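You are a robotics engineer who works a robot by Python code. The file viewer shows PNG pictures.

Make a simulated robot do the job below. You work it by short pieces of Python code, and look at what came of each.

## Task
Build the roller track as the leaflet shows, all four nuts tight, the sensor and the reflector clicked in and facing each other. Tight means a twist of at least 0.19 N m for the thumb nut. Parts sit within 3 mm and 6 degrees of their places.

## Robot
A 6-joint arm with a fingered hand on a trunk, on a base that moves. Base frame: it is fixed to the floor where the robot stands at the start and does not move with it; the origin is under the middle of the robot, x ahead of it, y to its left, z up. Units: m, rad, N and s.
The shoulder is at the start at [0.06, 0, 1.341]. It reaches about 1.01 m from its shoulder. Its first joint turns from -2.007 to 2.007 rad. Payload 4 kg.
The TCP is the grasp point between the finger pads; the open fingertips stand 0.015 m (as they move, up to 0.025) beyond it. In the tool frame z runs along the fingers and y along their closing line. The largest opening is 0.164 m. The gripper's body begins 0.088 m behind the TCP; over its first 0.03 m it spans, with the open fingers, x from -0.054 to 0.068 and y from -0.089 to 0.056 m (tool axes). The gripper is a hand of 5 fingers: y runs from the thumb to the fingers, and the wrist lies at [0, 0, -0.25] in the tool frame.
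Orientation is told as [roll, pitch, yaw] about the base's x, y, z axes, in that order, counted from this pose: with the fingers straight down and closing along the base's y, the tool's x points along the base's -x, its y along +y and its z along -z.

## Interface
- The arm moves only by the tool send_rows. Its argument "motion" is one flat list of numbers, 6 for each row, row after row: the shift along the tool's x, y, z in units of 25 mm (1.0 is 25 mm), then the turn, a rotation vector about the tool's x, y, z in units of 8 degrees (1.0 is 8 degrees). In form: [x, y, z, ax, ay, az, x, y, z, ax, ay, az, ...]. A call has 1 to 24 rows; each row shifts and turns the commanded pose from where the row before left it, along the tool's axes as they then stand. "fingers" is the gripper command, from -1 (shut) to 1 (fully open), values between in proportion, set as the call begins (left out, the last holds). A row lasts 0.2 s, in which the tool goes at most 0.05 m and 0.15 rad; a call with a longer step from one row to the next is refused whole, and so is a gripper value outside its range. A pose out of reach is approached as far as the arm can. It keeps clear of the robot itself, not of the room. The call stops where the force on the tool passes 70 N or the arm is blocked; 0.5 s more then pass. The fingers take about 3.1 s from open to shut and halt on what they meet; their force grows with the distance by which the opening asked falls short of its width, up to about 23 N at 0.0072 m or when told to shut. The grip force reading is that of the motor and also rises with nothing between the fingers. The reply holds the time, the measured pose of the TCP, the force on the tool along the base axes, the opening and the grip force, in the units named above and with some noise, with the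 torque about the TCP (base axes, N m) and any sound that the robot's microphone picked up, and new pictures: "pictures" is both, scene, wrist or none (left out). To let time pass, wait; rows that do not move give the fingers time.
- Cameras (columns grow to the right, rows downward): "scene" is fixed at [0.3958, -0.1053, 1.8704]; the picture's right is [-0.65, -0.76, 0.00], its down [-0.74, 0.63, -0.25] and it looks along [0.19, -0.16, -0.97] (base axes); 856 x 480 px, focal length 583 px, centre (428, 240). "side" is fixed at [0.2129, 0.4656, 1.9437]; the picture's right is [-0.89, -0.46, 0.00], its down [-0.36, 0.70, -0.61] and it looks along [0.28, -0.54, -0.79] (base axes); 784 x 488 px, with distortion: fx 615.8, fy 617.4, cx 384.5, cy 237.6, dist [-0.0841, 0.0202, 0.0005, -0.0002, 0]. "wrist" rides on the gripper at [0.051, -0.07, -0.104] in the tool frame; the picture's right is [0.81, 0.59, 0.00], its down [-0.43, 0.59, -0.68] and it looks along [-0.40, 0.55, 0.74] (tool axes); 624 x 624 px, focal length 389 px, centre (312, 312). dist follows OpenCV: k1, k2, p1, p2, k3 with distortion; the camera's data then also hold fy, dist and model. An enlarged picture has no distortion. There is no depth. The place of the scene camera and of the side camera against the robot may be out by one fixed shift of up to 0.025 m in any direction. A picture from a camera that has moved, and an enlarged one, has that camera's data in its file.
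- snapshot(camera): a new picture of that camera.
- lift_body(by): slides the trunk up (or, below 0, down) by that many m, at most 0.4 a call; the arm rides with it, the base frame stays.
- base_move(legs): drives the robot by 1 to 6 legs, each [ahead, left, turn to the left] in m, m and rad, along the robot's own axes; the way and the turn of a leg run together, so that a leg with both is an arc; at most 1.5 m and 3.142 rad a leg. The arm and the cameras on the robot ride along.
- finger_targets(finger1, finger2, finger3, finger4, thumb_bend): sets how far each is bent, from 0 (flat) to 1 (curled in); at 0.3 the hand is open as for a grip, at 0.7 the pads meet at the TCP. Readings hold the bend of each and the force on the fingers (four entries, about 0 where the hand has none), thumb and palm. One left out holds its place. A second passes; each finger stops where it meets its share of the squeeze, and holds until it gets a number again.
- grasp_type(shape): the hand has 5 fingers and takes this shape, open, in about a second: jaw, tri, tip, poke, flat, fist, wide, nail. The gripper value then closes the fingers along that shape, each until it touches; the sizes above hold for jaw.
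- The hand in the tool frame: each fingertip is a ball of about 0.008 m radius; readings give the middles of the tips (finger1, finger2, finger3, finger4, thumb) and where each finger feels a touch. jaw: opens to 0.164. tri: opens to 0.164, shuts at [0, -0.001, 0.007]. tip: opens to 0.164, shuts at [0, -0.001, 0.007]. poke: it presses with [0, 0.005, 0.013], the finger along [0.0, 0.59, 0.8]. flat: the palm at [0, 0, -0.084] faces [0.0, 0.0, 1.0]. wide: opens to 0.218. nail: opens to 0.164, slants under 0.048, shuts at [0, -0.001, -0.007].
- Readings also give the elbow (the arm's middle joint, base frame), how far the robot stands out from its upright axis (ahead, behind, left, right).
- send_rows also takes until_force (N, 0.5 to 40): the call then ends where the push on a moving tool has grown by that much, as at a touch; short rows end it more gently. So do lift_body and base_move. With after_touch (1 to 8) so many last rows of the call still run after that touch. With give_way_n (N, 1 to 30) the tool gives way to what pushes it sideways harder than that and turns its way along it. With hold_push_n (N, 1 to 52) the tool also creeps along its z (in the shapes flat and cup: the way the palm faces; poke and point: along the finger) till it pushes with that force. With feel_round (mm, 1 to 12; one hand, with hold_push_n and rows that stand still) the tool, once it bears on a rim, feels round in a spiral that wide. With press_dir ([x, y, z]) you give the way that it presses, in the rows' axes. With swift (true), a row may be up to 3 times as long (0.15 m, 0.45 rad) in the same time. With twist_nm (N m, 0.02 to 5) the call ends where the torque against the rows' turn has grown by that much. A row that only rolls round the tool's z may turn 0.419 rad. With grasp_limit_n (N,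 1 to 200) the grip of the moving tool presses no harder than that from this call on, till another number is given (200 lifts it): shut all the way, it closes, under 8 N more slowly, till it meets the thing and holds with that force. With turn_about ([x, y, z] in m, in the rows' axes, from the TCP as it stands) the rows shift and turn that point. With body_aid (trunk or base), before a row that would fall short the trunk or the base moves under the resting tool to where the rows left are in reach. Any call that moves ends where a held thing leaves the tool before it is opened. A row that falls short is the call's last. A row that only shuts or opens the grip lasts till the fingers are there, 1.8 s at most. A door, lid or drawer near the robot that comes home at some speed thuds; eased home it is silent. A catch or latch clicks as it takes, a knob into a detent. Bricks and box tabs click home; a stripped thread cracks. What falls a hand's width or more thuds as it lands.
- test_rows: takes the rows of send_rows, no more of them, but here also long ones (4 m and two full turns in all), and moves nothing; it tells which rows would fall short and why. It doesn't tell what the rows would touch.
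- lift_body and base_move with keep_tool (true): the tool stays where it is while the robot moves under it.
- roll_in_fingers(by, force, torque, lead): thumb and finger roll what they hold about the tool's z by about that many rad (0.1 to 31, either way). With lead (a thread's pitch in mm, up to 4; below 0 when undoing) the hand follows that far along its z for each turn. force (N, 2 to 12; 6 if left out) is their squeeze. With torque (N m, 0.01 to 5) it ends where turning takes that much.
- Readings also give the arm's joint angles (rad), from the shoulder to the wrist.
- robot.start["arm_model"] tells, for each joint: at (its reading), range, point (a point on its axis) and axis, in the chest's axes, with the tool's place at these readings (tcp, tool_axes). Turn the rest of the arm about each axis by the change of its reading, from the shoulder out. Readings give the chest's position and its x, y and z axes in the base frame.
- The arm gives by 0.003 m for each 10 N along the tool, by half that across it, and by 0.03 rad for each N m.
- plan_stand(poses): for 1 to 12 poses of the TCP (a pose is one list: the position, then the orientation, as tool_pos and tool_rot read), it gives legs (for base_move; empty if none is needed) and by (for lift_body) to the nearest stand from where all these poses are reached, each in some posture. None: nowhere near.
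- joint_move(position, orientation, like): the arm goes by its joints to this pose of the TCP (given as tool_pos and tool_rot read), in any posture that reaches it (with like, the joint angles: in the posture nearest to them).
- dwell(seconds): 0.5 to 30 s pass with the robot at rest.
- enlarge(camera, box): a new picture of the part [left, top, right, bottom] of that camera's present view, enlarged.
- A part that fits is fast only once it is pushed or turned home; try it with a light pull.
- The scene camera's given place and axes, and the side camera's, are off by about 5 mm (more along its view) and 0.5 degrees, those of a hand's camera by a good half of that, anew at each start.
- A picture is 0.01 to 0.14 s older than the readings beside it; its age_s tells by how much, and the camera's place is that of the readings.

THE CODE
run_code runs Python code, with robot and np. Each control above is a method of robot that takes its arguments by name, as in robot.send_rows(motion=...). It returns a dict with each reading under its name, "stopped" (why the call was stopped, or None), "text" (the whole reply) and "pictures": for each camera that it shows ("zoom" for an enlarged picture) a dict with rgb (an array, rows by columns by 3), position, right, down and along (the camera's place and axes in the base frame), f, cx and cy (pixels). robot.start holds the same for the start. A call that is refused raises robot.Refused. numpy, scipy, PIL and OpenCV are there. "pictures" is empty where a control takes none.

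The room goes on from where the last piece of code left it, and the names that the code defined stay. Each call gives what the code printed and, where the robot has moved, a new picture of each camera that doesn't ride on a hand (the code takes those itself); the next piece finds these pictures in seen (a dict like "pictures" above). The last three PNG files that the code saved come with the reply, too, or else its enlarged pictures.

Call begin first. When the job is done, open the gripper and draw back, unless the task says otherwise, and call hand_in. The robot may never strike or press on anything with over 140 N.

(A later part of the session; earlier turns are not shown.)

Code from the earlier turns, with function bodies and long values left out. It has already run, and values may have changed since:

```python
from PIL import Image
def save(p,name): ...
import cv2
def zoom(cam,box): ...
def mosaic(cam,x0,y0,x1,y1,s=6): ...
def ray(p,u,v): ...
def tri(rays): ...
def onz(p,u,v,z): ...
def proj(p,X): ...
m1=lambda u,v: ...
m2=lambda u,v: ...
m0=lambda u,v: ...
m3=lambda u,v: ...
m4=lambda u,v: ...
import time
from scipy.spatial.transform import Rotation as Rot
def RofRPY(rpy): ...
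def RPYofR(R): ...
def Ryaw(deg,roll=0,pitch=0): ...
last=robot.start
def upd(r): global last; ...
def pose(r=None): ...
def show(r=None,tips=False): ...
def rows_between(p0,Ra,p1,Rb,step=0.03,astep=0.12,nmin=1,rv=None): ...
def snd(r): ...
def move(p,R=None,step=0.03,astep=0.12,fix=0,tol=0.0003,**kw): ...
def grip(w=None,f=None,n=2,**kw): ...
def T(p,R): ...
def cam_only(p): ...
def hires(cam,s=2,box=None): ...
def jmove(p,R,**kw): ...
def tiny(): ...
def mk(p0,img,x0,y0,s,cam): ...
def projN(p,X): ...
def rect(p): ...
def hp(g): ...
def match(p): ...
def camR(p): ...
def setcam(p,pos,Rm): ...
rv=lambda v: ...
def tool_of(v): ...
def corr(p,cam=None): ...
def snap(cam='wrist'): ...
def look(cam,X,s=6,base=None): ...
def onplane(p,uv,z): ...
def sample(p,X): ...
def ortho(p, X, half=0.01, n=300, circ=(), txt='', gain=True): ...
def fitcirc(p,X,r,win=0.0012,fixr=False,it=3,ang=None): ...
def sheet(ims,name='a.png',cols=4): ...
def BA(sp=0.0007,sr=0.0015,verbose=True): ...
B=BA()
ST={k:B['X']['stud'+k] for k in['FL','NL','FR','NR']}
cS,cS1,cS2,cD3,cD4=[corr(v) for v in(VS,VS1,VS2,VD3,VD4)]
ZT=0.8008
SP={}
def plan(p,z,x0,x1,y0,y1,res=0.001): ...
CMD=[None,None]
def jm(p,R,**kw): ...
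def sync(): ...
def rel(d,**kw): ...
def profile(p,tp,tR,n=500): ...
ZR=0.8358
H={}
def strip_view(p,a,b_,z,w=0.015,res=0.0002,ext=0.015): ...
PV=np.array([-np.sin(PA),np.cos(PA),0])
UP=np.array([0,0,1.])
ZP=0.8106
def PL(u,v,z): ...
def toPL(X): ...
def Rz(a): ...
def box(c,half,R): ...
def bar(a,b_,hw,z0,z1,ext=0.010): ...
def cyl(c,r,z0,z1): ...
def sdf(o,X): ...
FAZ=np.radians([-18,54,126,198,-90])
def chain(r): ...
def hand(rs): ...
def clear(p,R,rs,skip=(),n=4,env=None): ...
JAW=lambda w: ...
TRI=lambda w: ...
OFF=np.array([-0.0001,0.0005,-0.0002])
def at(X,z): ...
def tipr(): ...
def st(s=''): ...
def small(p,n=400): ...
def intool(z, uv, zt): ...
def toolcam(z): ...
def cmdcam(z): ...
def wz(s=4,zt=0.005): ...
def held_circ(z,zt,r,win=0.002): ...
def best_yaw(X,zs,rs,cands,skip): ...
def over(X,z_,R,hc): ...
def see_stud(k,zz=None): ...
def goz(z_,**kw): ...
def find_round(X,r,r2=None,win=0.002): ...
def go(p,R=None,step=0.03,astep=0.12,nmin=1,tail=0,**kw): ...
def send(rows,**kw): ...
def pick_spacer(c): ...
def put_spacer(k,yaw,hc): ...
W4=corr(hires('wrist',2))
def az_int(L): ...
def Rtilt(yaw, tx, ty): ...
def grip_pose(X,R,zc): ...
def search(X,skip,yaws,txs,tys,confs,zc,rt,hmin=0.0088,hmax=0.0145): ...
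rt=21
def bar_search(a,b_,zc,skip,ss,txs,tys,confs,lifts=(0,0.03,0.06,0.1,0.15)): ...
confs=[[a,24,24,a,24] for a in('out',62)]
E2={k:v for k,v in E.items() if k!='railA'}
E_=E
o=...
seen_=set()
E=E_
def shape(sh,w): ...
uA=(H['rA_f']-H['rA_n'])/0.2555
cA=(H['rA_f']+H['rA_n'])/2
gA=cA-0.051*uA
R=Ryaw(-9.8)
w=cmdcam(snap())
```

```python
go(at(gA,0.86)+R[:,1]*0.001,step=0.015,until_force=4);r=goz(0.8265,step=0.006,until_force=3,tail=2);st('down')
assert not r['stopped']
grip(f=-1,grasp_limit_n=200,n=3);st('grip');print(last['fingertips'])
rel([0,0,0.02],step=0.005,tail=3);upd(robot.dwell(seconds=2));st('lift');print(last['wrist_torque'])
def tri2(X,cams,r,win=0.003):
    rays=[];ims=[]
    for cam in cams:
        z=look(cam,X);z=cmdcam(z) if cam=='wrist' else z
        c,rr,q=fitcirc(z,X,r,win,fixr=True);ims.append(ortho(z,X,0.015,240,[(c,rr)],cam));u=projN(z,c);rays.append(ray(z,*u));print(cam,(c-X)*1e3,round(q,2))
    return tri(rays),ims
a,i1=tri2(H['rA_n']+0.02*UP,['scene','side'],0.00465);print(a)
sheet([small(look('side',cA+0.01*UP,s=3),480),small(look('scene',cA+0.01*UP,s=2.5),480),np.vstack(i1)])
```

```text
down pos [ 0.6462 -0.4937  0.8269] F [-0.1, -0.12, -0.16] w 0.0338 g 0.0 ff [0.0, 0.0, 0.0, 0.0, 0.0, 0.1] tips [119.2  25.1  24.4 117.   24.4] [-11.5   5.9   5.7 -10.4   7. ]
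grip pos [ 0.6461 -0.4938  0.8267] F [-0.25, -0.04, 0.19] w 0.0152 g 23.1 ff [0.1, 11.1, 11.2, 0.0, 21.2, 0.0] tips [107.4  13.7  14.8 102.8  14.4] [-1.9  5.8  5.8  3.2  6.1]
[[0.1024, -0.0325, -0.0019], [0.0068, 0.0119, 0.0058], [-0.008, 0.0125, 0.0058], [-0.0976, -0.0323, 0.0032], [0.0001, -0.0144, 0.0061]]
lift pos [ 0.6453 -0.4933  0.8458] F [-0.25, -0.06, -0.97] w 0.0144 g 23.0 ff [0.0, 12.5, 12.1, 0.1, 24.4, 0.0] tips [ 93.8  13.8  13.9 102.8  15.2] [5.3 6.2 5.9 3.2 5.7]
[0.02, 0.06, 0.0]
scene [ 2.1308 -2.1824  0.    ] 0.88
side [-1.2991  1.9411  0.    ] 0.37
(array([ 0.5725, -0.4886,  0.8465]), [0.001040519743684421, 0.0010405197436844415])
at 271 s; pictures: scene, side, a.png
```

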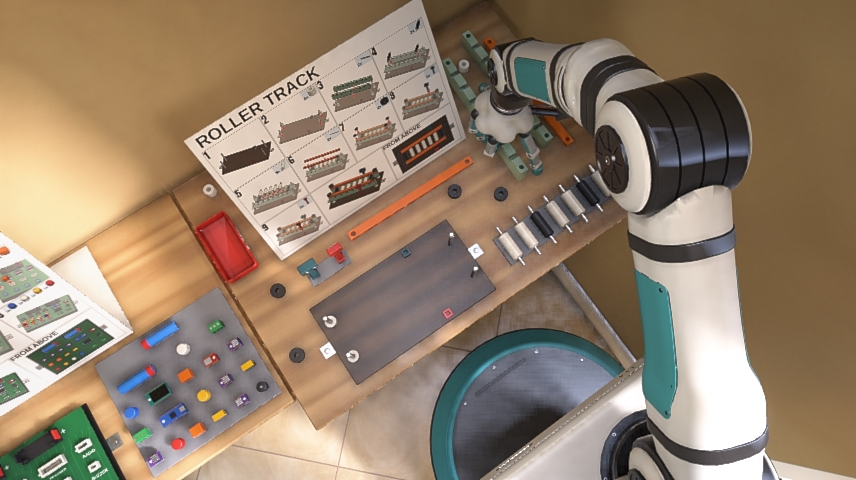

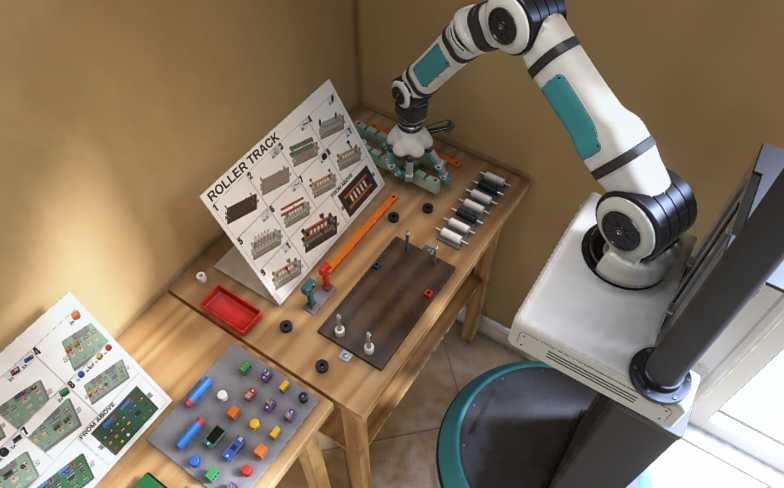

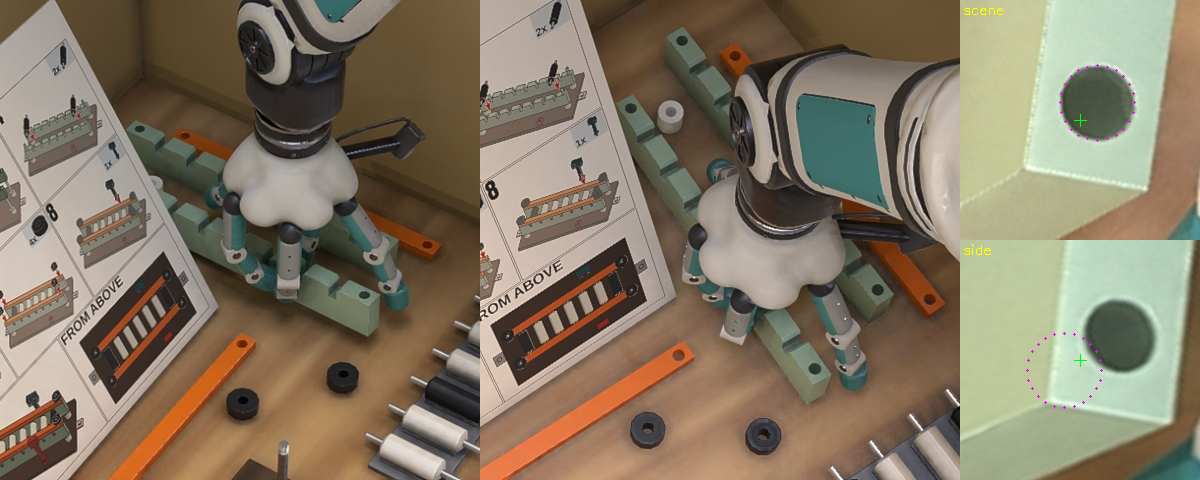

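```python
def fit_search(z,X,r,rad=0.008,stp=0.002):
    # coarse search by a dark-disc / edge template, then fit
    n=int((rad+r+0.003)/0.0001)*2;half=n/2*0.0001
    im=ortho(z,X,half,n,gain=False) if False else None
    a=(np.arange(n)+0.5-n/2)*0.0001;dy,dx=np.meshgrid(a,a)
    im=sample(z,np.array(X)+np.stack([dx,dy,0*dx],-1)).astype(np.float32);im=cv2.GaussianBlur(im,(0,0),1.5)
    gx=np.gradient(im,axis=0);gy=np.gradient(im,axis=1)
    g=np.sqrt((gx**2+gy**2).sum(2));g=np.minimum(g,np.percentile(g,97)).astype(np.float32)
    m=int(r/0.0001)+6;yy,xx=np.mgrid[-m:m+1,-m:m+1];k=np.exp(-0.5*((np.hypot(xx,yy)-r/0.0001)/2)**2).astype(np.float32)
    sc=cv2.filter2D(g,-1,k,borderType=cv2.BORDER_CONSTANT);sc[np.hypot(dx,dy)>rad]=0
    i,j=np.unravel_index(sc.argmax(),sc.shape)
    return fitcirc(z,np.array(X)+[a[i],a[j],0],r,0.0007,it=2)
def tri2(X,cams,r,rad=0.010):
    rays=[];ims=[]
    for cam in cams:
        z=look(cam,X);z=cmdcam(z) if cam=='wrist' else z
        c,rr,q=fit_search(z,X,r,rad);ims.append(ortho(z,X,0.018,200,[(c,rr)],cam));u=projN(z,c);rays.append(ray(z,*u));print('  ',cam,np.round((c-X)*1e3,2),round(rr*1e3,2),round(q,2))
    return (tri(rays) if len(cams)>1 else (c,q)),ims
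a,i1=tri2(H['rA_n']+0.025*UP,['scene','side'],0.00465);print(a)
a,i2=tri2(H['rA_f']+0.01*UP,['scene'],0.00465);print(a)
rel([-0.01,0,0.025],step=0.005,tail=3);st()
a,i3=tri2(H['rA_n']+[-0.01,0,0.05],['scene','side'],0.00465);print(a)
sheet(i1+i2+i3,cols=5)
```

```text
scene [ 1.21 -0.26  0.  ] 4.58 0.82
   side [ 1.39 -0.56  0.  ] 4.43 0.72
(array([ 0.5708, -0.4826,  0.8614]), [4.144616066415066e-05, 4.144616066428382e-05])
   scene [0.62 0.22 0.  ] 4.59 0.76
(array([ 0.8221, -0.5259,  0.8458]), np.float64(0.7555555555555555))
 pos [ 0.6357 -0.4968  0.8725] F [-0.15, 0.17, -1.15] w 0.0147 g 23.2 ff [0.0, 12.7, 12.2, 0.0, 24.9, 0.0] tips [ 93.8  13.8  13.9 102.8  15.2] [5.3 6.2 5.9 3.2 5.7]
   scene [ 0.09 -2.5   0.  ] 4.58 0.88
   side [ 0.23 -2.6   0.  ] 4.38 0.67
(array([ 0.5598, -0.485 ,  0.886 ]), [5.099309859054132e-05, 5.099309859053163e-05])
at 273 s; pictures: scene, side, a.png
```

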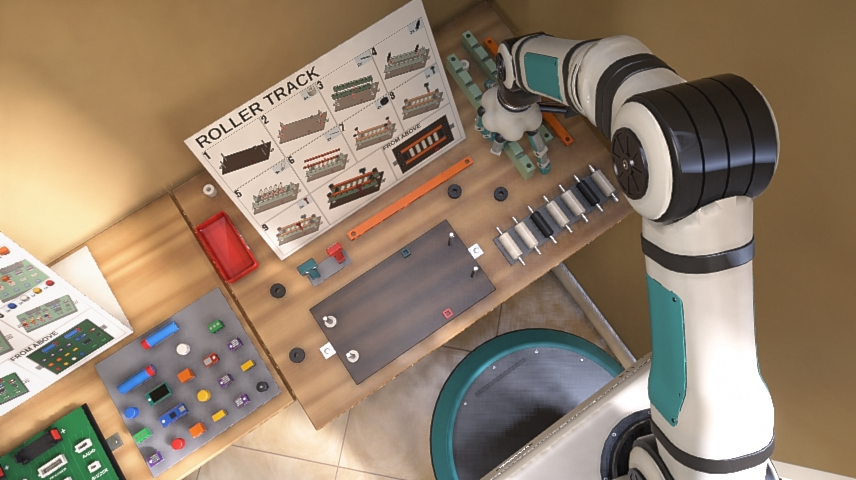

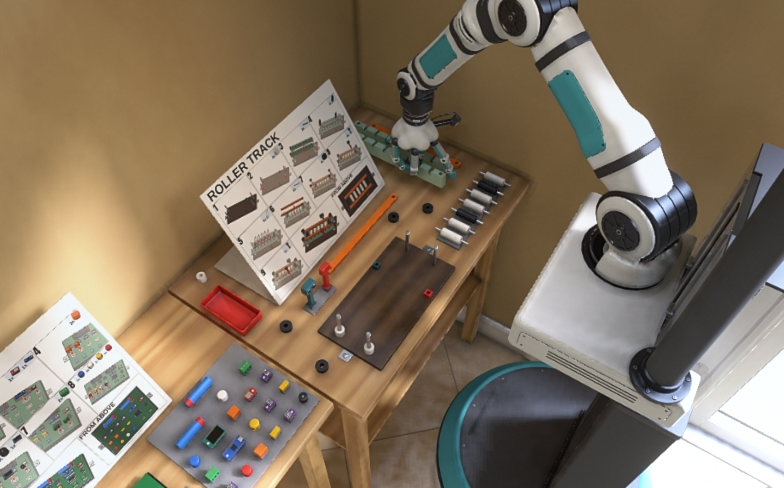

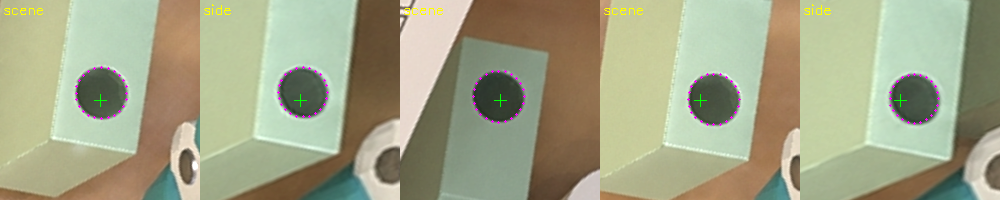

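```python
rel([-0.03,0.005,0.075],step=0.015)
go([0.47,-0.46,0.95],step=0.02)
R=Ryaw(-6.33)@rv(np.radians([0,-3.3,0]))
print((R@np.array([-1,0,0])))
Pt=PL(-0.071,-0.005,0.95)
go(Pt,Ryaw(-6.33),step=0.02);st()
# level the rail: raise its far end
R=rv(-PV*np.radians(3.3))@Ryaw(-6.33);print('far end dir',R@np.array([-1,0,0]))
go(PL(-0.071,-0.005,0.86),R,step=0.012,until_force=4,tail=2);st()
sheet([small(look('side',PL(-0.02,0,0.85),s=3),480),small(snap(),480)])
```

```text
[ 0.9923 -0.1101  0.0576]
 pos [ 0.4634 -0.1657  0.9509] F [0.0, 0.3, -1.0] w 0.0144 g 23.3 ff [0.1, 13.2, 13.2, 0.0, 26.5, 0.0] tips [ 93.8  13.8  13.9 102.8  15.2] [5.3 6.2 5.9 3.2 5.7]
far end dir [ 0.9923 -0.1101  0.0576]
 pos [ 0.4623 -0.1658  0.8621] F [0.56, -0.61, -1.13] w 0.0142 g 23.2 ff [0.1, 12.5, 13.5, 0.0, 26.2, 0.1] tips [ 93.8  14.4  13.9 102.8  15.2] [5.3 5.4 5.9 3.2 5.7]
at 285 s; pictures: scene, side, a.png
```

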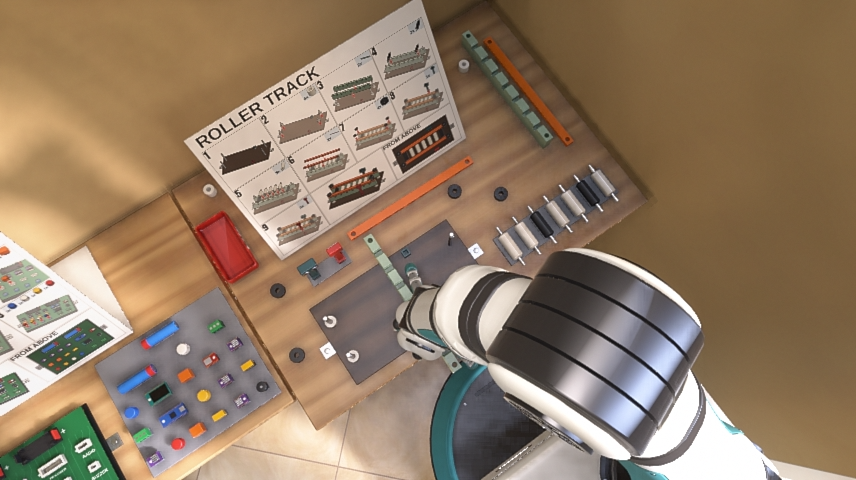

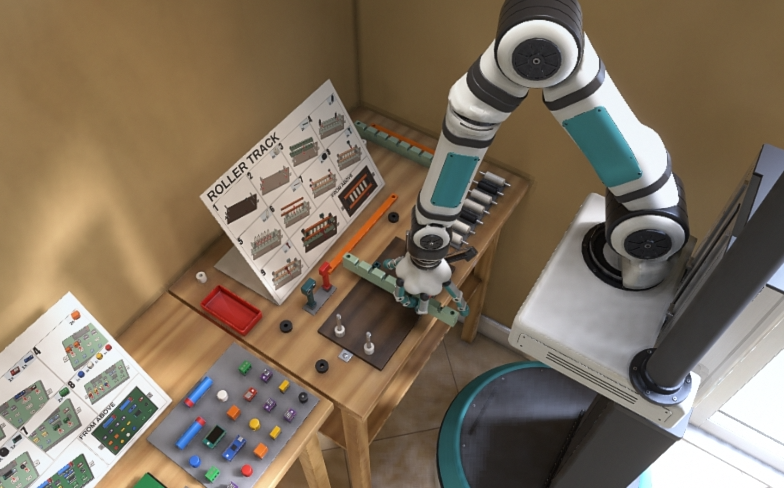

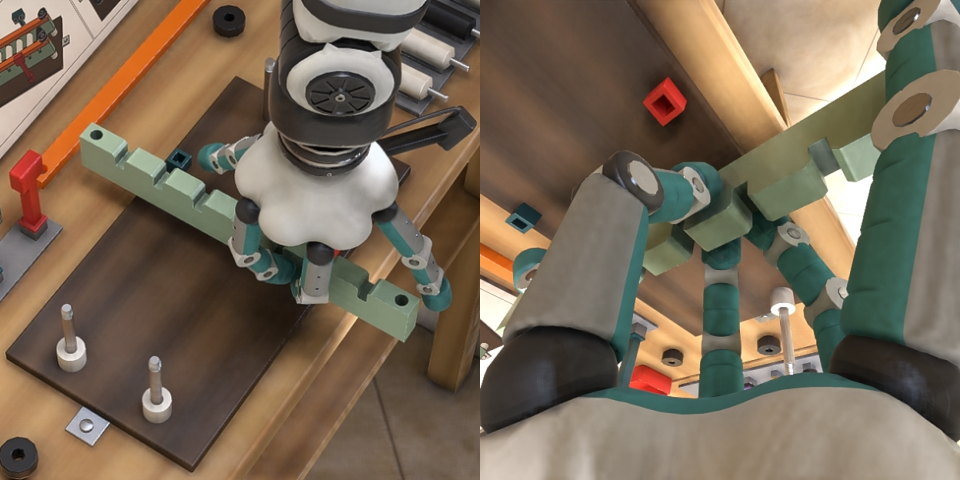

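```python
goz(0.843,step=0.006,until_force=3);r=goz(0.831,step=0.0015,until_force=3,tail=2);st('set');print(last['wrist_torque'])
grip(w=0.034,n=3);st();goz(0.93,step=0.012)
go([0.60,-0.40,0.98],Ryaw(-60));st()
a,i1=tri2(PL(-0.02+0.1277,-0.005,ZP+0.035),['scene','side'],0.00465);print(a,toPL(a[0]));H['rA_f']=a[0]
a,i2=tri2(PL(-0.02-0.1277,-0.005,ZP+0.035),['scene','side'],0.00465);print(a,toPL(a[0]));H['rA_n']=a[0]
E['railA']=bar(H['rA_n'],H['rA_f'],0.008,ZP,ZP+0.035)
a,i3=tri2(SP['sp4'],['scene','side'],0.0045);print(a)
sheet(i1+i2+i3,cols=6)
```

```text
STOP: stopped in row 8: the force on the tool changed by as much as was asked; th
set pos [ 0.4617 -0.165   0.8352] F [0.7, 0.5, 0.8] w 0.0142 g 22.8 ff [0.0, 12.6, 14.0, 0.0, 26.3, 0.1] tips [ 93.8  14.4  13.9 102.8  15.2] [5.3 5.4 5.9 3.2 5.7]
[-0.01, 0.04, -0.03]
 pos [ 0.4619 -0.1651  0.8352] F [-0.18, 0.05, 0.4] w 0.0349 g 0.2 ff [0.0, 0.0, 0.1, 0.1, 0.1, 0.0] tips [118.8  25.2  25.2 118.8  25.3] [-11.    6.1   5.7 -11.    6.2]
 pos [ 0.5982 -0.4018  0.9797] F [0.3, -0.6, -0.7] w 0.0349 g 0.1 ff [0.0, 0.0, 0.1, 0.1, 0.0, 0.0] tips [117.7  25.2  25.2 118.7  25.3] [-10.7   6.1   5.7 -11.2   6.2]
   scene [ 0.57 -1.56  0.  ] 4.69 0.98
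   side [ 0.6  -1.72  0.  ] 4.65 1.0
(array([ 0.6399, -0.1869,  0.8459]), [5.445626397028319e-06, 5.445626397228004e-06]) [ 0.1084 -0.0065  0.8459]
   scene [ 0.27 -2.38  0.  ] 4.77 0.94
   side [ 0.39 -2.59  0.  ] 4.63 0.99
(array([ 0.3859, -0.1596,  0.846 ]), [2.6343244665058302e-05, 2.6343244665007884e-05]) [-0.1471 -0.0073  0.846 ]
   scene [-0.02 -0.08  0.  ] 4.52 1.0
   side [-2.89 -4.44  0.  ] 4.91 0.39
(array([ 0.8062, -0.5565,  0.8252]), [0.001877943186982826, 0.0018779431869825778])
at 295 s; pictures: scene, side, a.png
```

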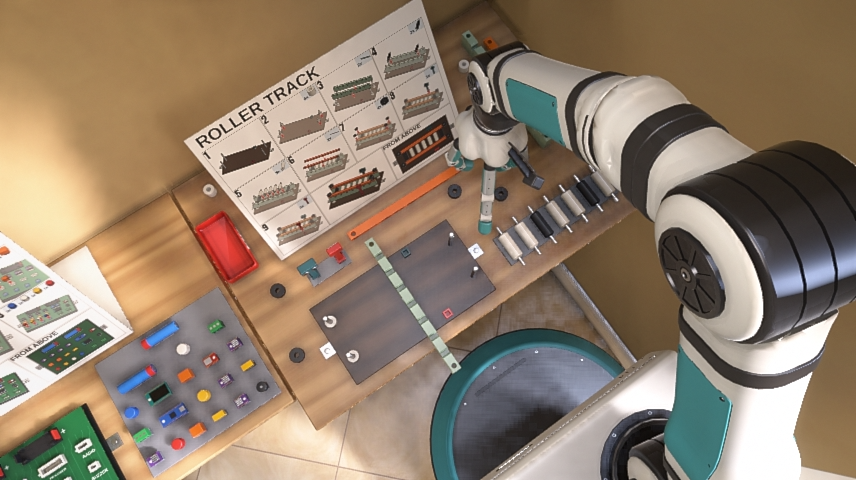

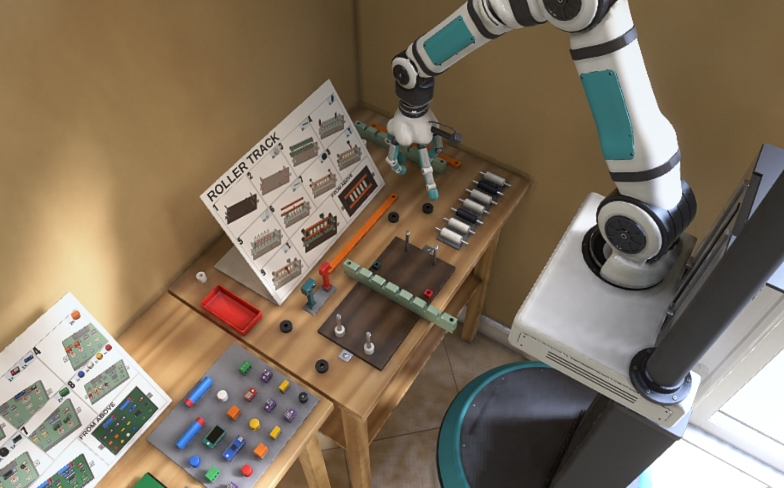

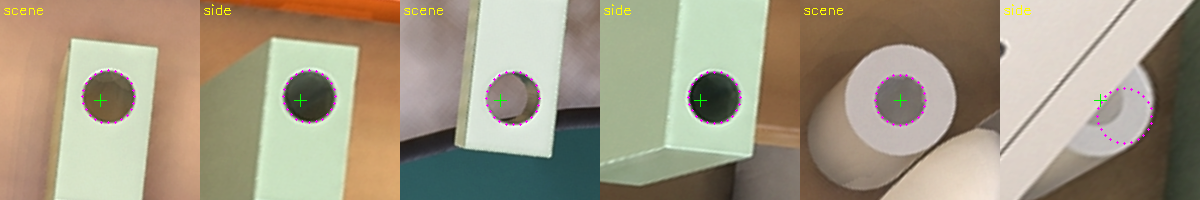

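```python
o=search(SP['sp4'],['sp4','table'],list(range(-90,-60,2)),[-6,-3,0],[-4,-2,0,2],[[22,22,22,b_,22] for b_ in('out',100)],0,22,hmax=0.0135)
for tx in(-6,-3,0):
    for x in [x for x in o if x[2]==tx][:2]: print(x)
for tx in (-6,0):
    R=Rtilt(-78,tx,0);p=grip_pose(SP['sp4'],R,0.8125)
    print(robot.plan_stand(poses=[[float(v) for v in list(p)+list(RPYofR(R))],[float(v) for v in list(p+[0,0,0.08])+list(RPYofR(R))]])['text'])
    print(T(p,R).split('\n')[0])
print(last['chest position'])
tiny()
```

```text
(6.2, -80, -6, -4, [22, 22, 22, 'out', 22], np.float64(0.8122), [(6.2, 'railB', 'f3.1'), (10.9, 'wallR', 'f4.2'), (31.9, 'leaf', 'wrist')])
(6.2, -80, -6, -4, [22, 22, 22, 100, 22], np.float64(0.8122), [(6.2, 'railB', 'f3.1'), (11.6, 'stripB', 'f4.2'), (28.4, 'wallR', 'f4.2')])
(6.4, -80, -3, -4, [22, 22, 22, 'out', 22], np.float64(0.8129), [(6.4, 'railB', 'f3.1'), (11.2, 'wallR', 'f4.2'), (23.8, 'leaf', 'wrist')])
(6.4, -80, -3, -4, [22, 22, 22, 100, 22], np.float64(0.8129), [(6.4, 'railB', 'f3.1'), (12.8, 'stripB', 'f4.2'), (23.8, 'leaf', 'wrist')])
(7.0, -78, 0, -4, [22, 22, 22, 'out', 22], np.float64(0.8136), [(7.0, 'railB', 'f5.1'), (11.5, 'wallR', 'f4.2'), (16.5, 'leaf', 'wrist')])
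(7.0, -78, 0, -4, [22, 22, 22, 100, 22], np.float64(0.8136), [(7.0, 'railB', 'f5.1'), (14.2, 'stripB', 'f4.2'), (16.5, 'leaf', 'wrist')])
legs: [[0.15, 0.0, 0.0]]
by: 0.0
every row is in reach
legs: [[0.15, 0.0, 0.0]]
by: -0.1
every row is in reach
[0.0743, -0.2438, 1.221]
at 295 s; pictures: scene, side, t.png
```

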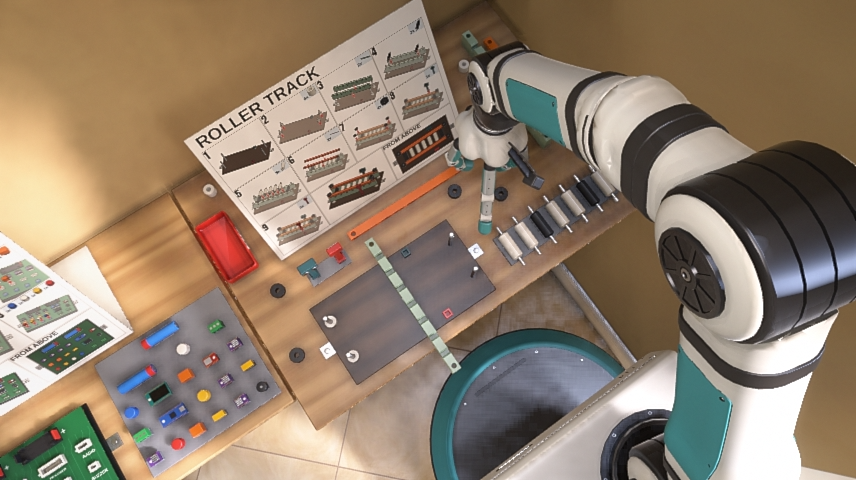

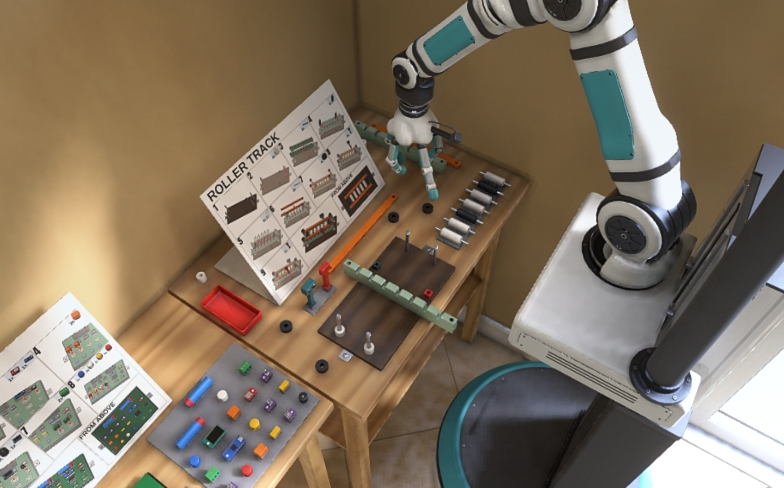

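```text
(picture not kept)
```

```python
def ft(n=2.0,**kw):
    upd(robot.finger_targets(**kw));snd(last)
    if last['stopped']: print('STOP',last['stopped'])
    if n: upd(robot.dwell(seconds=n))
def path_clear(p0,Ra,p1,Rb,rs,skip=(),n=12):
    hd=hand(rs);w=Rot.from_matrix(Ra.T@Rb).as_rotvec()
    return min(clear(p0+(p1-p0)*t,Ra@rv(w*t),hd,skip=skip,n=2) for t in np.linspace(0,1,n))
shape('jaw',0.028);ft(finger4=0.13);st()
cf=[22,22,22,108,22]
R=Rtilt(-80,-4,-3);Pg=grip_pose(SP['sp4'],R,0.8122)
P1=np.array([0.68,-0.535,0.93]);P2=Pg+[0,0,0.075]
print(path_clear(CMD[0],CMD[1],P1,R,cf),path_clear(P1,R,P2,R,cf),path_clear(P2,R,Pg,R,cf,skip=['sp4','table']))
go(P1,R);go(P2-OFF,step=0.015,until_force=5,tail=3);st();print(last['joint angles'],CMD[0])
c,q,im=find_round(SP['sp4'],0.0045,0.010,win=0.003)
sheet([im,small(snap()),small(look('side',CMD[0]+[0,0,0.08],s=3))])
```

```text
pos [ 0.5982 -0.4017  0.9795] F [0.15, 0.15, 0.12] w 0.0108 g 0.1 ff [0.1, 0.1, 0.0, 0.1, 0.0, 0.0] tips [ 21.5  22.4  22.1 110.4  22.9] [ 6.4  6.8  6.2 -6.3  6.7]
[(30.5, 'wallR', 'f4.2'), (57.1, 'leaf', 'f2.0')] [(20.5, 'wallR', 'f4.2'), (30.6, 'leaf', 'f1.0')] [(5.7, 'railB', 'f3.1'), (20.5, 'wallR', 'f4.2')]
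 pos [ 0.8114 -0.5598  0.8931] F [-0.04, 0.03, -0.01] w 0.0108 g 0.1 ff [0.1, 0.0, 0.1, 0.0, 0.1, 0.0] tips [ 21.5  22.4  22.1 110.4  22.9] [ 6.4  6.8  6.2 -6.3  6.7]
[0.325, 1.241, 0.0, 0.815, -0.007, 0.997, -0.595] [ 0.8112 -0.5601  0.8939]
found [ 0.8111 -0.5605  0.8168] [-0.5016 -0.6059  0.    ] r 4.53 q 0.98 by reading [ 1.0942 -0.163   0.    ]
at 311 s; pictures: scene, side, a.png
```

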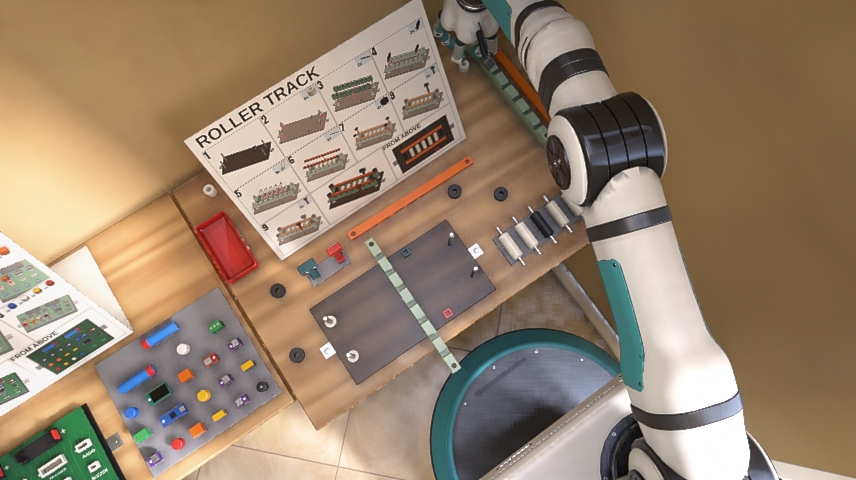

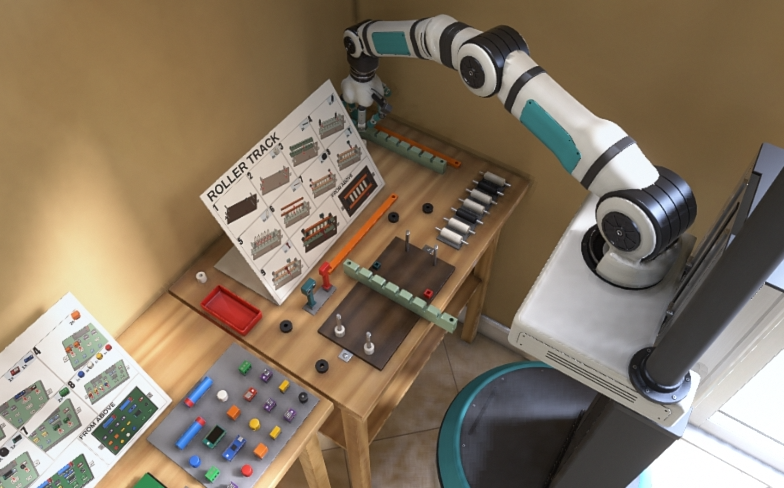

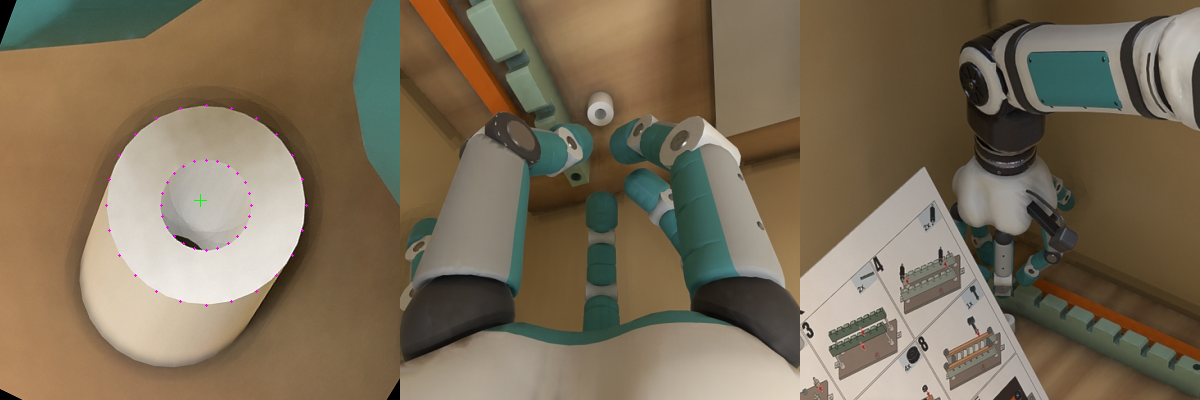

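```python
go(Pg-OFF+[0,0,0.025],step=0.012,until_force=3);r=go(Pg-OFF,step=0.004,until_force=3,tail=2);st('down')
z=wz();ims=[small(z)];h,rr,q=held_circ(z,0.002,0.0045,0.003);print('before',h*1e3,rr,q)
assert not r['stopped'] and q>0.6 and np.hypot(*h[:2])<0.0035
ft(n=1,finger1=0.68,finger2=0.68,finger3=0.68,thumb_bend=0.68);st('grip')
ims.append(small(wz()))
rel([0,0,0.03],step=0.006,tail=2);st('lift');ims.append(small(wz()));sheet(ims)
```

```text
down pos [ 0.812  -0.5604  0.8177] F [-0.59, -0.44, -0.26] w 0.0108 g 0.0 ff [0.1, 0.0, 0.0, 0.0, 0.1, 0.0] tips [ 21.5  22.4  22.1 110.4  22.9] [ 6.4  6.8  6.2 -6.3  6.7]
before [-0.8663 -0.3825  2.    ] 0.004279528665342462 0.6666666666666666
grip pos [ 0.8125 -0.5594  0.8194] F [0.1, -0.16, 2.35] w 0.0008 g 14.4 ff [4.4, 6.7, 8.7, 0.0, 9.5, 0.0] tips [ 12.7  15.3  18.  110.4  13.2] [ 6.8  8.2  8.5 -6.3  7.8]
lift pos [ 0.8117 -0.5595  0.8471] F [-0.08, 0.08, -0.09] w 0.0014 g 9.9 ff [3.2, 4.2, 6.0, 0.0, 6.5, 0.0] tips [ 13.1  13.7  15.6 110.4  15.9] [ 8.1  8.2  7.6 -6.3  7.6]
at 320 s; pictures: scene, side, a.png
```

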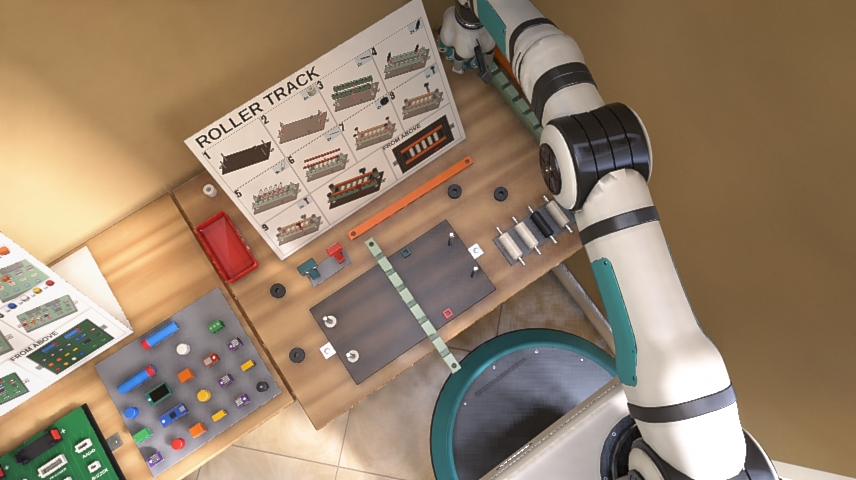

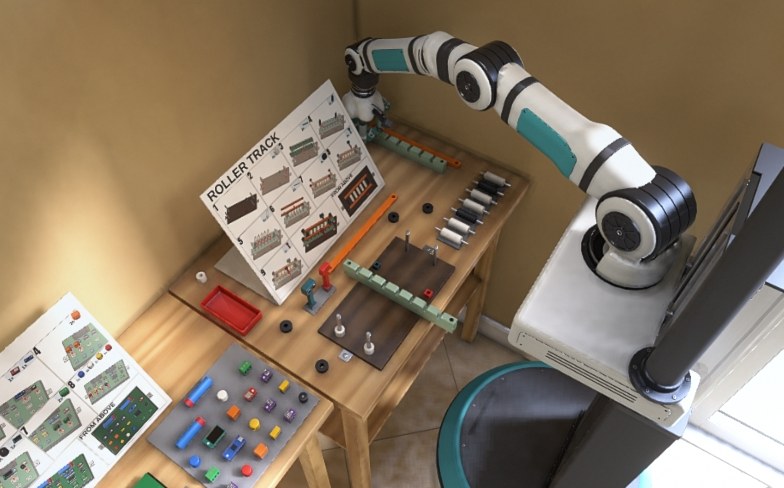

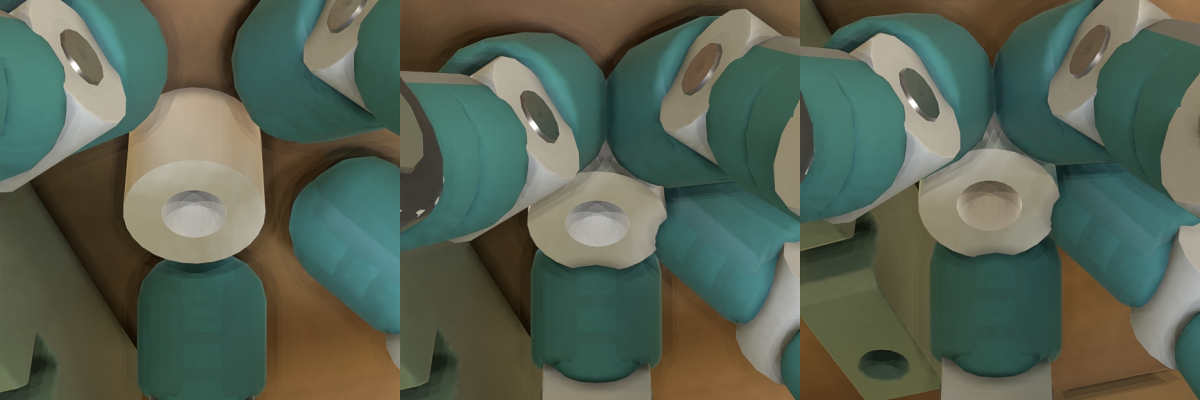

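```python
Xs=np.array([0.625,-0.497,0.8168]);Pg2=grip_pose(Xs,R,0.8122)
del E['sp4']
print(clear(Pg2,R,[22,22,22,110,22],skip=['table']),clear([*Xs[:2],0.818],Ryaw(-78),JAW(0.032),skip=['table']))
rel([0,0,0.04],step=0.012);go(Pg2+[0,0,0.07]-OFF,step=0.02)
go(Pg2+[0,0,0.008]-OFF,step=0.012,until_force=3);r=rel([0,0,-0.011],step=0.0015,until_force=2,tail=2);st('set')
ft(n=1,finger1=0.615,finger2=0.615,finger3=0.615,thumb_bend=0.615);st()
rel([0,0,0.03],step=0.01);rel([-0.02,0.02,0.08])
shape('jaw',0.032)
R=Ryaw(-78);go(at(Xs,0.92),R);jm(at(Xs,0.89),R);upd(robot.dwell(seconds=0.5))
z=cmdcam(look('wrist',Xs,s=4));c,rr,q=fit_search(z,Xs,0.0045,0.008);print(c,rr,q)
sheet([ortho(z,Xs,0.02,400,[(c,0.0045),(c,0.01)]),small(snap())])
```

```text
[(4.7, 'railB', 'f4.1'), (8.8, 'stripB', 'f4.2'), (26.9, 'stripA', 'f2.1'), (27.6, 'n4', 'f1.1')] [(12.8, 'railB', 'f4.1'), (24.4, 'stripA', 'f2.1'), (28.6, 'n4', 'f1.1'), (40.9, 'leaf', 'f2.1')]
STOP: stopped in row 9: the force on the tool changed by as much as was asked; th
set pos [ 0.6242 -0.4962  0.8194] F [0.3, 0.5, 2.1] w 0.0018 g 13.0 ff [3.0, 4.5, 8.5, 0.1, 9.8, 0.0] tips [ 13.1  15.4  17.8 110.4  12.4] [ 6.7  7.2  9.  -6.3  8.8]
 pos [ 0.6254 -0.4967  0.8176] F [-0.15, 0.13, 0.17] w 0.0156 g 0.0 ff [0.0, 0.0, 0.1, 0.0, 0.0, 0.0] tips [ 26.8  26.7  25.6 110.4  26.4] [ 6.8  7.   6.9 -6.3  7.3]
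[ 0.6265 -0.4975  0.8168] 0.004498318110612465 0.9444444444444444
at 338 s; pictures: scene, side, a.png
```

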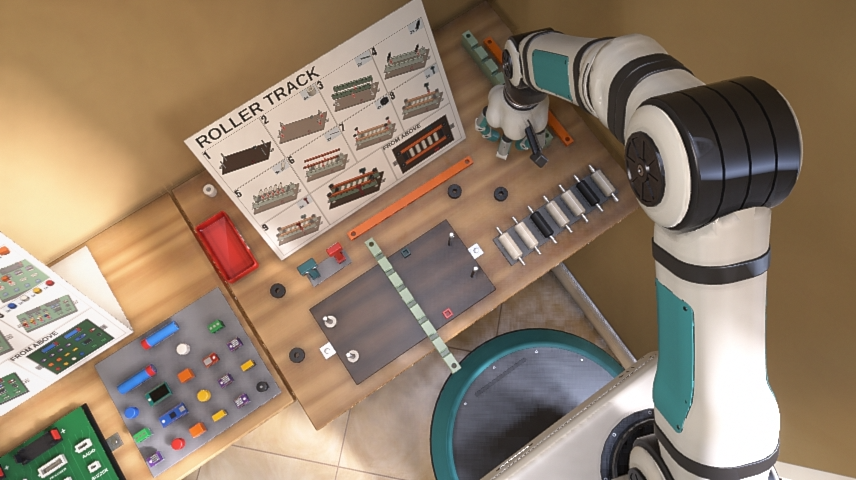

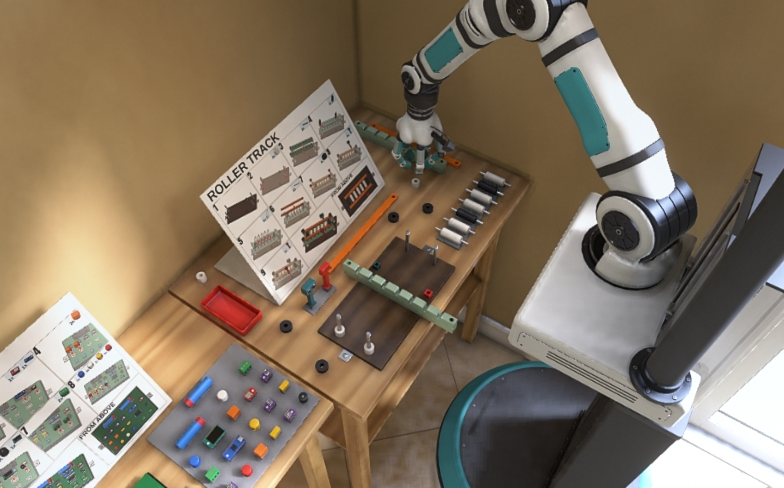

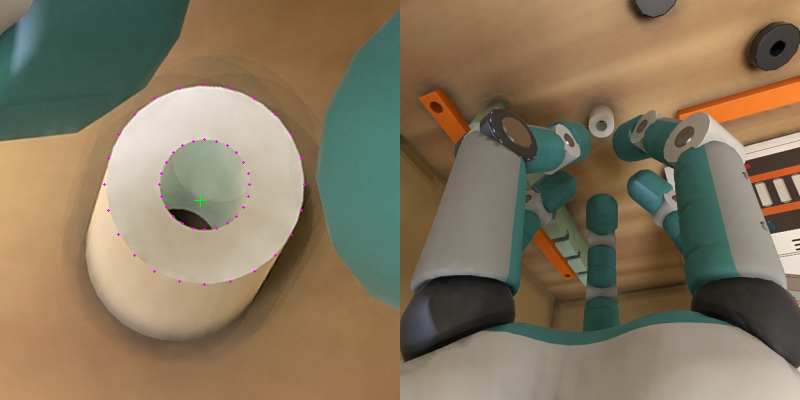

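```python
print(clear([*ST['FR'][:2],0.828],Ryaw(-60),JAW(0.034),skip=['studFR']))
hc,i1=pick_spacer(c);i2=put_spacer('FR',-60,hc);sheet(i1+i2,cols=5)
E['sp4']=cyl(ST['FR'],0.010,ZP,ZP+0.016)
```

```text
[(1.9, 'plate', 'f1.2'), (11.7, 'table', 'f1.2'), (27.0, 'sockT', 'f2.1'), (28.6, 'studNR', 'f1.0')]
down pos [ 0.6264 -0.4981  0.8174] F [0.67, 0.51, 0.13] w 0.0318 g 0.1 ff [0.0, 0.0, 0.0, 0.1, 0.1, 0.0] tips [23.4 24.9 24.  23.7 24.1] [7.3 7.3 5.7 6.3 7.5]
before grip [0.0259 0.7838 2.    ] 4.557104615017258 0.9888888888888889
held pos [ 0.6263 -0.4981  0.8411] F [0.19, -0.03, -0.53] w 0.0155 g 11.4 ff [11.0, 10.4, 11.6, 10.8, 10.9, 0.0] tips [14.2 14.9 15.7 16.1 14. ] [6.3 6.2 5.6 5.6 5.9]
held [-0.6537  1.0927  2.    ] 4.586854081122389 0.9888888888888889
stud FR by cmd [0.1878 0.4397 0.    ] by reading [ 0.9118 -0.1806  0.1279] q 0.68
enter pos [ 0.5535 -0.299   0.8875] F [0.14, -0.35, -0.14] w 0.0156 g 12.0 ff [10.4, 11.0, 12.1, 12.2, 10.6, 0.0] tips [14.4 15.3 15.7 15.5 14. ] [5.6 5.4 5.6 6.6 5.9]
STOP: stopped in row 8: the force on the tool changed by as much as was asked; th
seat pos [ 0.5523 -0.2997  0.8265] F [-0.7, -0.4, 1.3] w 0.0157 g 11.8 ff [10.6, 10.8, 11.7, 11.0, 10.8, 0.0] tips [14.4 15.3 15.7 15.6 14. ] [5.6 5.4 5.6 6.7 5.9]
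at 363 s; pictures: scene, side, a.png
```

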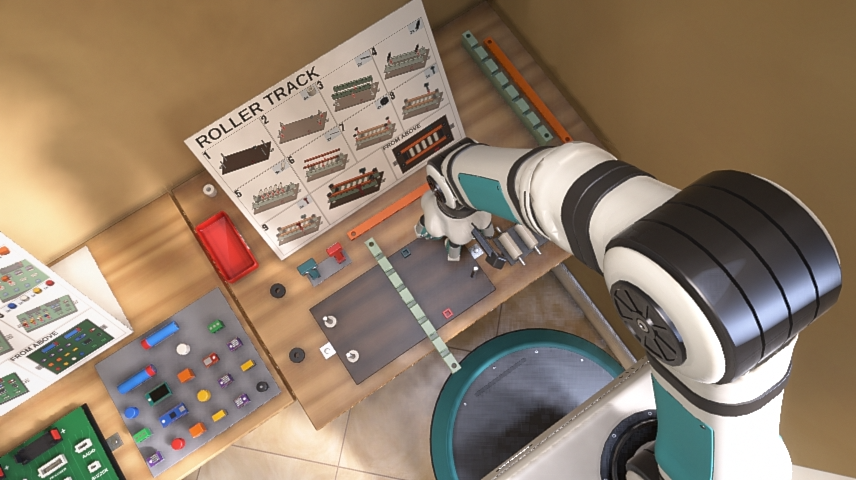

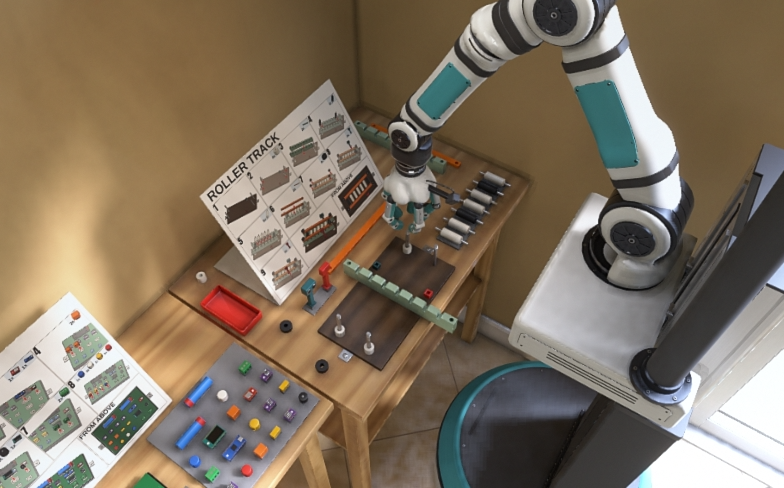

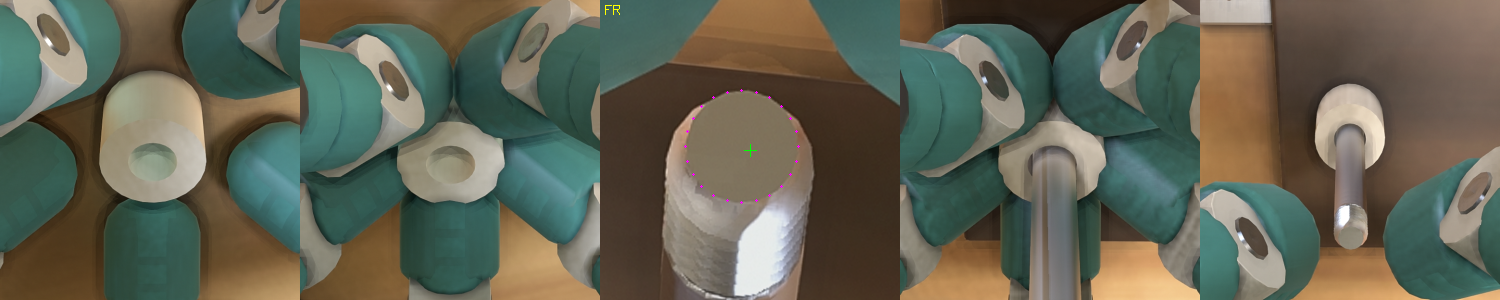

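```python
E['sheet']=box([0.8095,-0.264,ZT+0.001],[0.096,0.2105,0.001],Rz(-0.0907))
def Rlean(yaw,az,ang): # wrist leans toward azimuth az by ang
    a=np.radians(az);return rv(np.radians(ang)*np.array([-np.sin(a),np.cos(a),0]))@Ryaw(yaw)
def search2(X,skip,yaws,azs,angs,confs,rt,hmin=0.0083,hmax=0.0142):
    out=[]
    for conf in confs:
        hd=hand(conf);act=[i for i,c_ in enumerate(conf) if c_==rt]
        for y in yaws:
            for az in azs:
                for ang in angs:
                    R=Rlean(y,az,ang)
                    tips=np.array([[0.016*np.cos(FAZ[i]),0.016*np.sin(FAZ[i]),0] for i in act])@R.T
                    zc_=ZT+hmax-tips[:,2].max()
                    if zc_+tips[:,2].min()*rt/16<ZT+hmin: continue
                    p=grip_pose(X,R,zc_);c=clear(p,R,hd,skip=skip,n=3)
                    out.append((c[0][0],y,az,ang,conf,round(float(zc_),4),c))
    out.sort(key=lambda a:-a[0]);return out
t=time.time()
o=search2(SP['sp3'],['sp3','table','sheet'],range(-240,40,6),range(90,190,15),[5,7,9,11,13],[[21]*5,['curl',21,21,'curl',21]],21)
seen_=set()
for x in o:
    key=(str(x[4]),x[1]//30)
    if key in seen_: continue
    seen_.add(key);print(x)
    if len(seen_)>9: break
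print(time.time()-t);tiny()
```

```text
(5.4, -168, 135, 9, ['curl', 21, 21, 'curl', 21], 0.8125, [(5.4, 'wallB', 'f2.0'), (6.6, 'tray', 'f4.1'), (10.2, 'leaf', 'wrist')])
(3.4, -12, 150, 11, ['curl', 21, 21, 'curl', 21], 0.8141, [(3.4, 'wallB', 'f4.0'), (4.4, 'leaf', 'wrist'), (6.5, 'tray', 'f1.1')])
(2.7, -168, 135, 5, [21, 21, 21, 21, 21], 0.8136, [(2.7, 'wallB', 'f2.0'), (2.9, 'leaf', 'wrist'), (2.9, 'tray', 'f4.1')])
(2.7, -96, 135, 5, [21, 21, 21, 21, 21], 0.8136, [(2.7, 'wallB', 'f3.0'), (2.9, 'leaf', 'wrist'), (2.9, 'tray', 'f5.1')])
(2.7, -96, 135, 5, ['curl', 21, 21, 'curl', 21], 0.8136, [(2.7, 'wallB', 'f3.0'), (2.9, 'leaf', 'wrist'), (2.9, 'tray', 'f5.1')])
(2.4, -24, 135, 5, [21, 21, 21, 21, 21], 0.8136, [(2.4, 'leaf', 'cam'), (2.7, 'wallB', 'f4.0'), (2.9, 'tray', 'f1.1')])
(1.2, -42, 150, 13, ['curl', 21, 21, 'curl', 21], 0.8123, [(1.2, 'leaf', 'cam'), (2.1, 'wallB', 'f3.0'), (2.7, 'tray', 'f1.1')])
(1.0, -90, 135, 7, [21, 21, 21, 21, 21], 0.8131, [(1.0, 'wallB', 'f3.0'), (2.0, 'tray', 'f5.1'), (6.0, 'leaf', 'wrist')])
(1.0, -90, 135, 7, ['curl', 21, 21, 'curl', 21], 0.8131, [(1.0, 'wallB', 'f3.0'), (2.0, 'tray', 'f5.1'), (6.0, 'leaf', 'wrist')])
(0.4, -186, 150, 13, ['curl', 21, 21, 'curl', 21], 0.8119, [(0.4, 'wallB', 'cam'), (2.3, 'tray', 'f4.1'), (8.3, 'leaf', 'wrist')])
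6.069910049438477
at 363 s; pictures: t.png
```

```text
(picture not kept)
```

```python
cf=['curl',21,21,'curl',21]
o=search2(SP['sp3'],['sp3','table','sheet'],range(-180,-155,2),range(120,165,5),[8,9,10,11],[cf],21)
for x in o[:5]: print(x)
goz(1.0)
r=upd(robot.base_move(legs=[[0.018,0.266,0.0]]));sync();print(r['stopped'],r['robot x, y, heading'],r['chest position'],r['chest axes'][0],r['tool_pos'])
x=o[0];R3=Rlean(x[1],x[2],x[3]);Pg=grip_pose(SP['sp3'],R3,x[5])
print(T(Pg,R3))
tiny()
```

```text
(5.7, -168, 135, 10, ['curl', 21, 21, 'curl', 21], 0.8122, [(5.7, 'tray', 'f4.1'), (6.1, 'wallB', 'f2.0'), (12.6, 'leaf', 'wrist')])
(5.7, -168, 140, 9, ['curl', 21, 21, 'curl', 21], 0.8125, [(5.7, 'wallB', 'f2.0'), (6.2, 'tray', 'f4.1'), (7.2, 'leaf', 'wrist')])
(5.6, -170, 135, 10, ['curl', 21, 21, 'curl', 21], 0.8122, [(5.6, 'tray', 'f4.1'), (5.8, 'wallB', 'f1.0'), (12.6, 'leaf', 'wrist')])
(5.5, -170, 140, 9, ['curl', 21, 21, 'curl', 21], 0.8125, [(5.5, 'wallB', 'f1.0'), (6.1, 'tray', 'f4.1'), (7.2, 'leaf', 'wrist')])
(5.4, -168, 135, 9, ['curl', 21, 21, 'curl', 21], 0.8125, [(5.4, 'wallB', 'f2.0'), (6.6, 'tray', 'f4.1'), (10.2, 'leaf', 'wrist')])
None [0.121, 0.0211, -0.102] [0.1188, 0.0195, 1.2221] [0.9945, -0.105, -0.0012] [0.5983, -0.0392, 0.9996]
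every row is in reach
fingertips at the last pose, as now bent (base frame): [[0.948, -0.012, 0.813], [0.945, -0.041, 0.818], [0.917, -0.046, 0.815], [0.904, -0.023, 0.81], [0.923, -0.001, 0.81]]
at 366 s; pictures: scene, side, t.png
```

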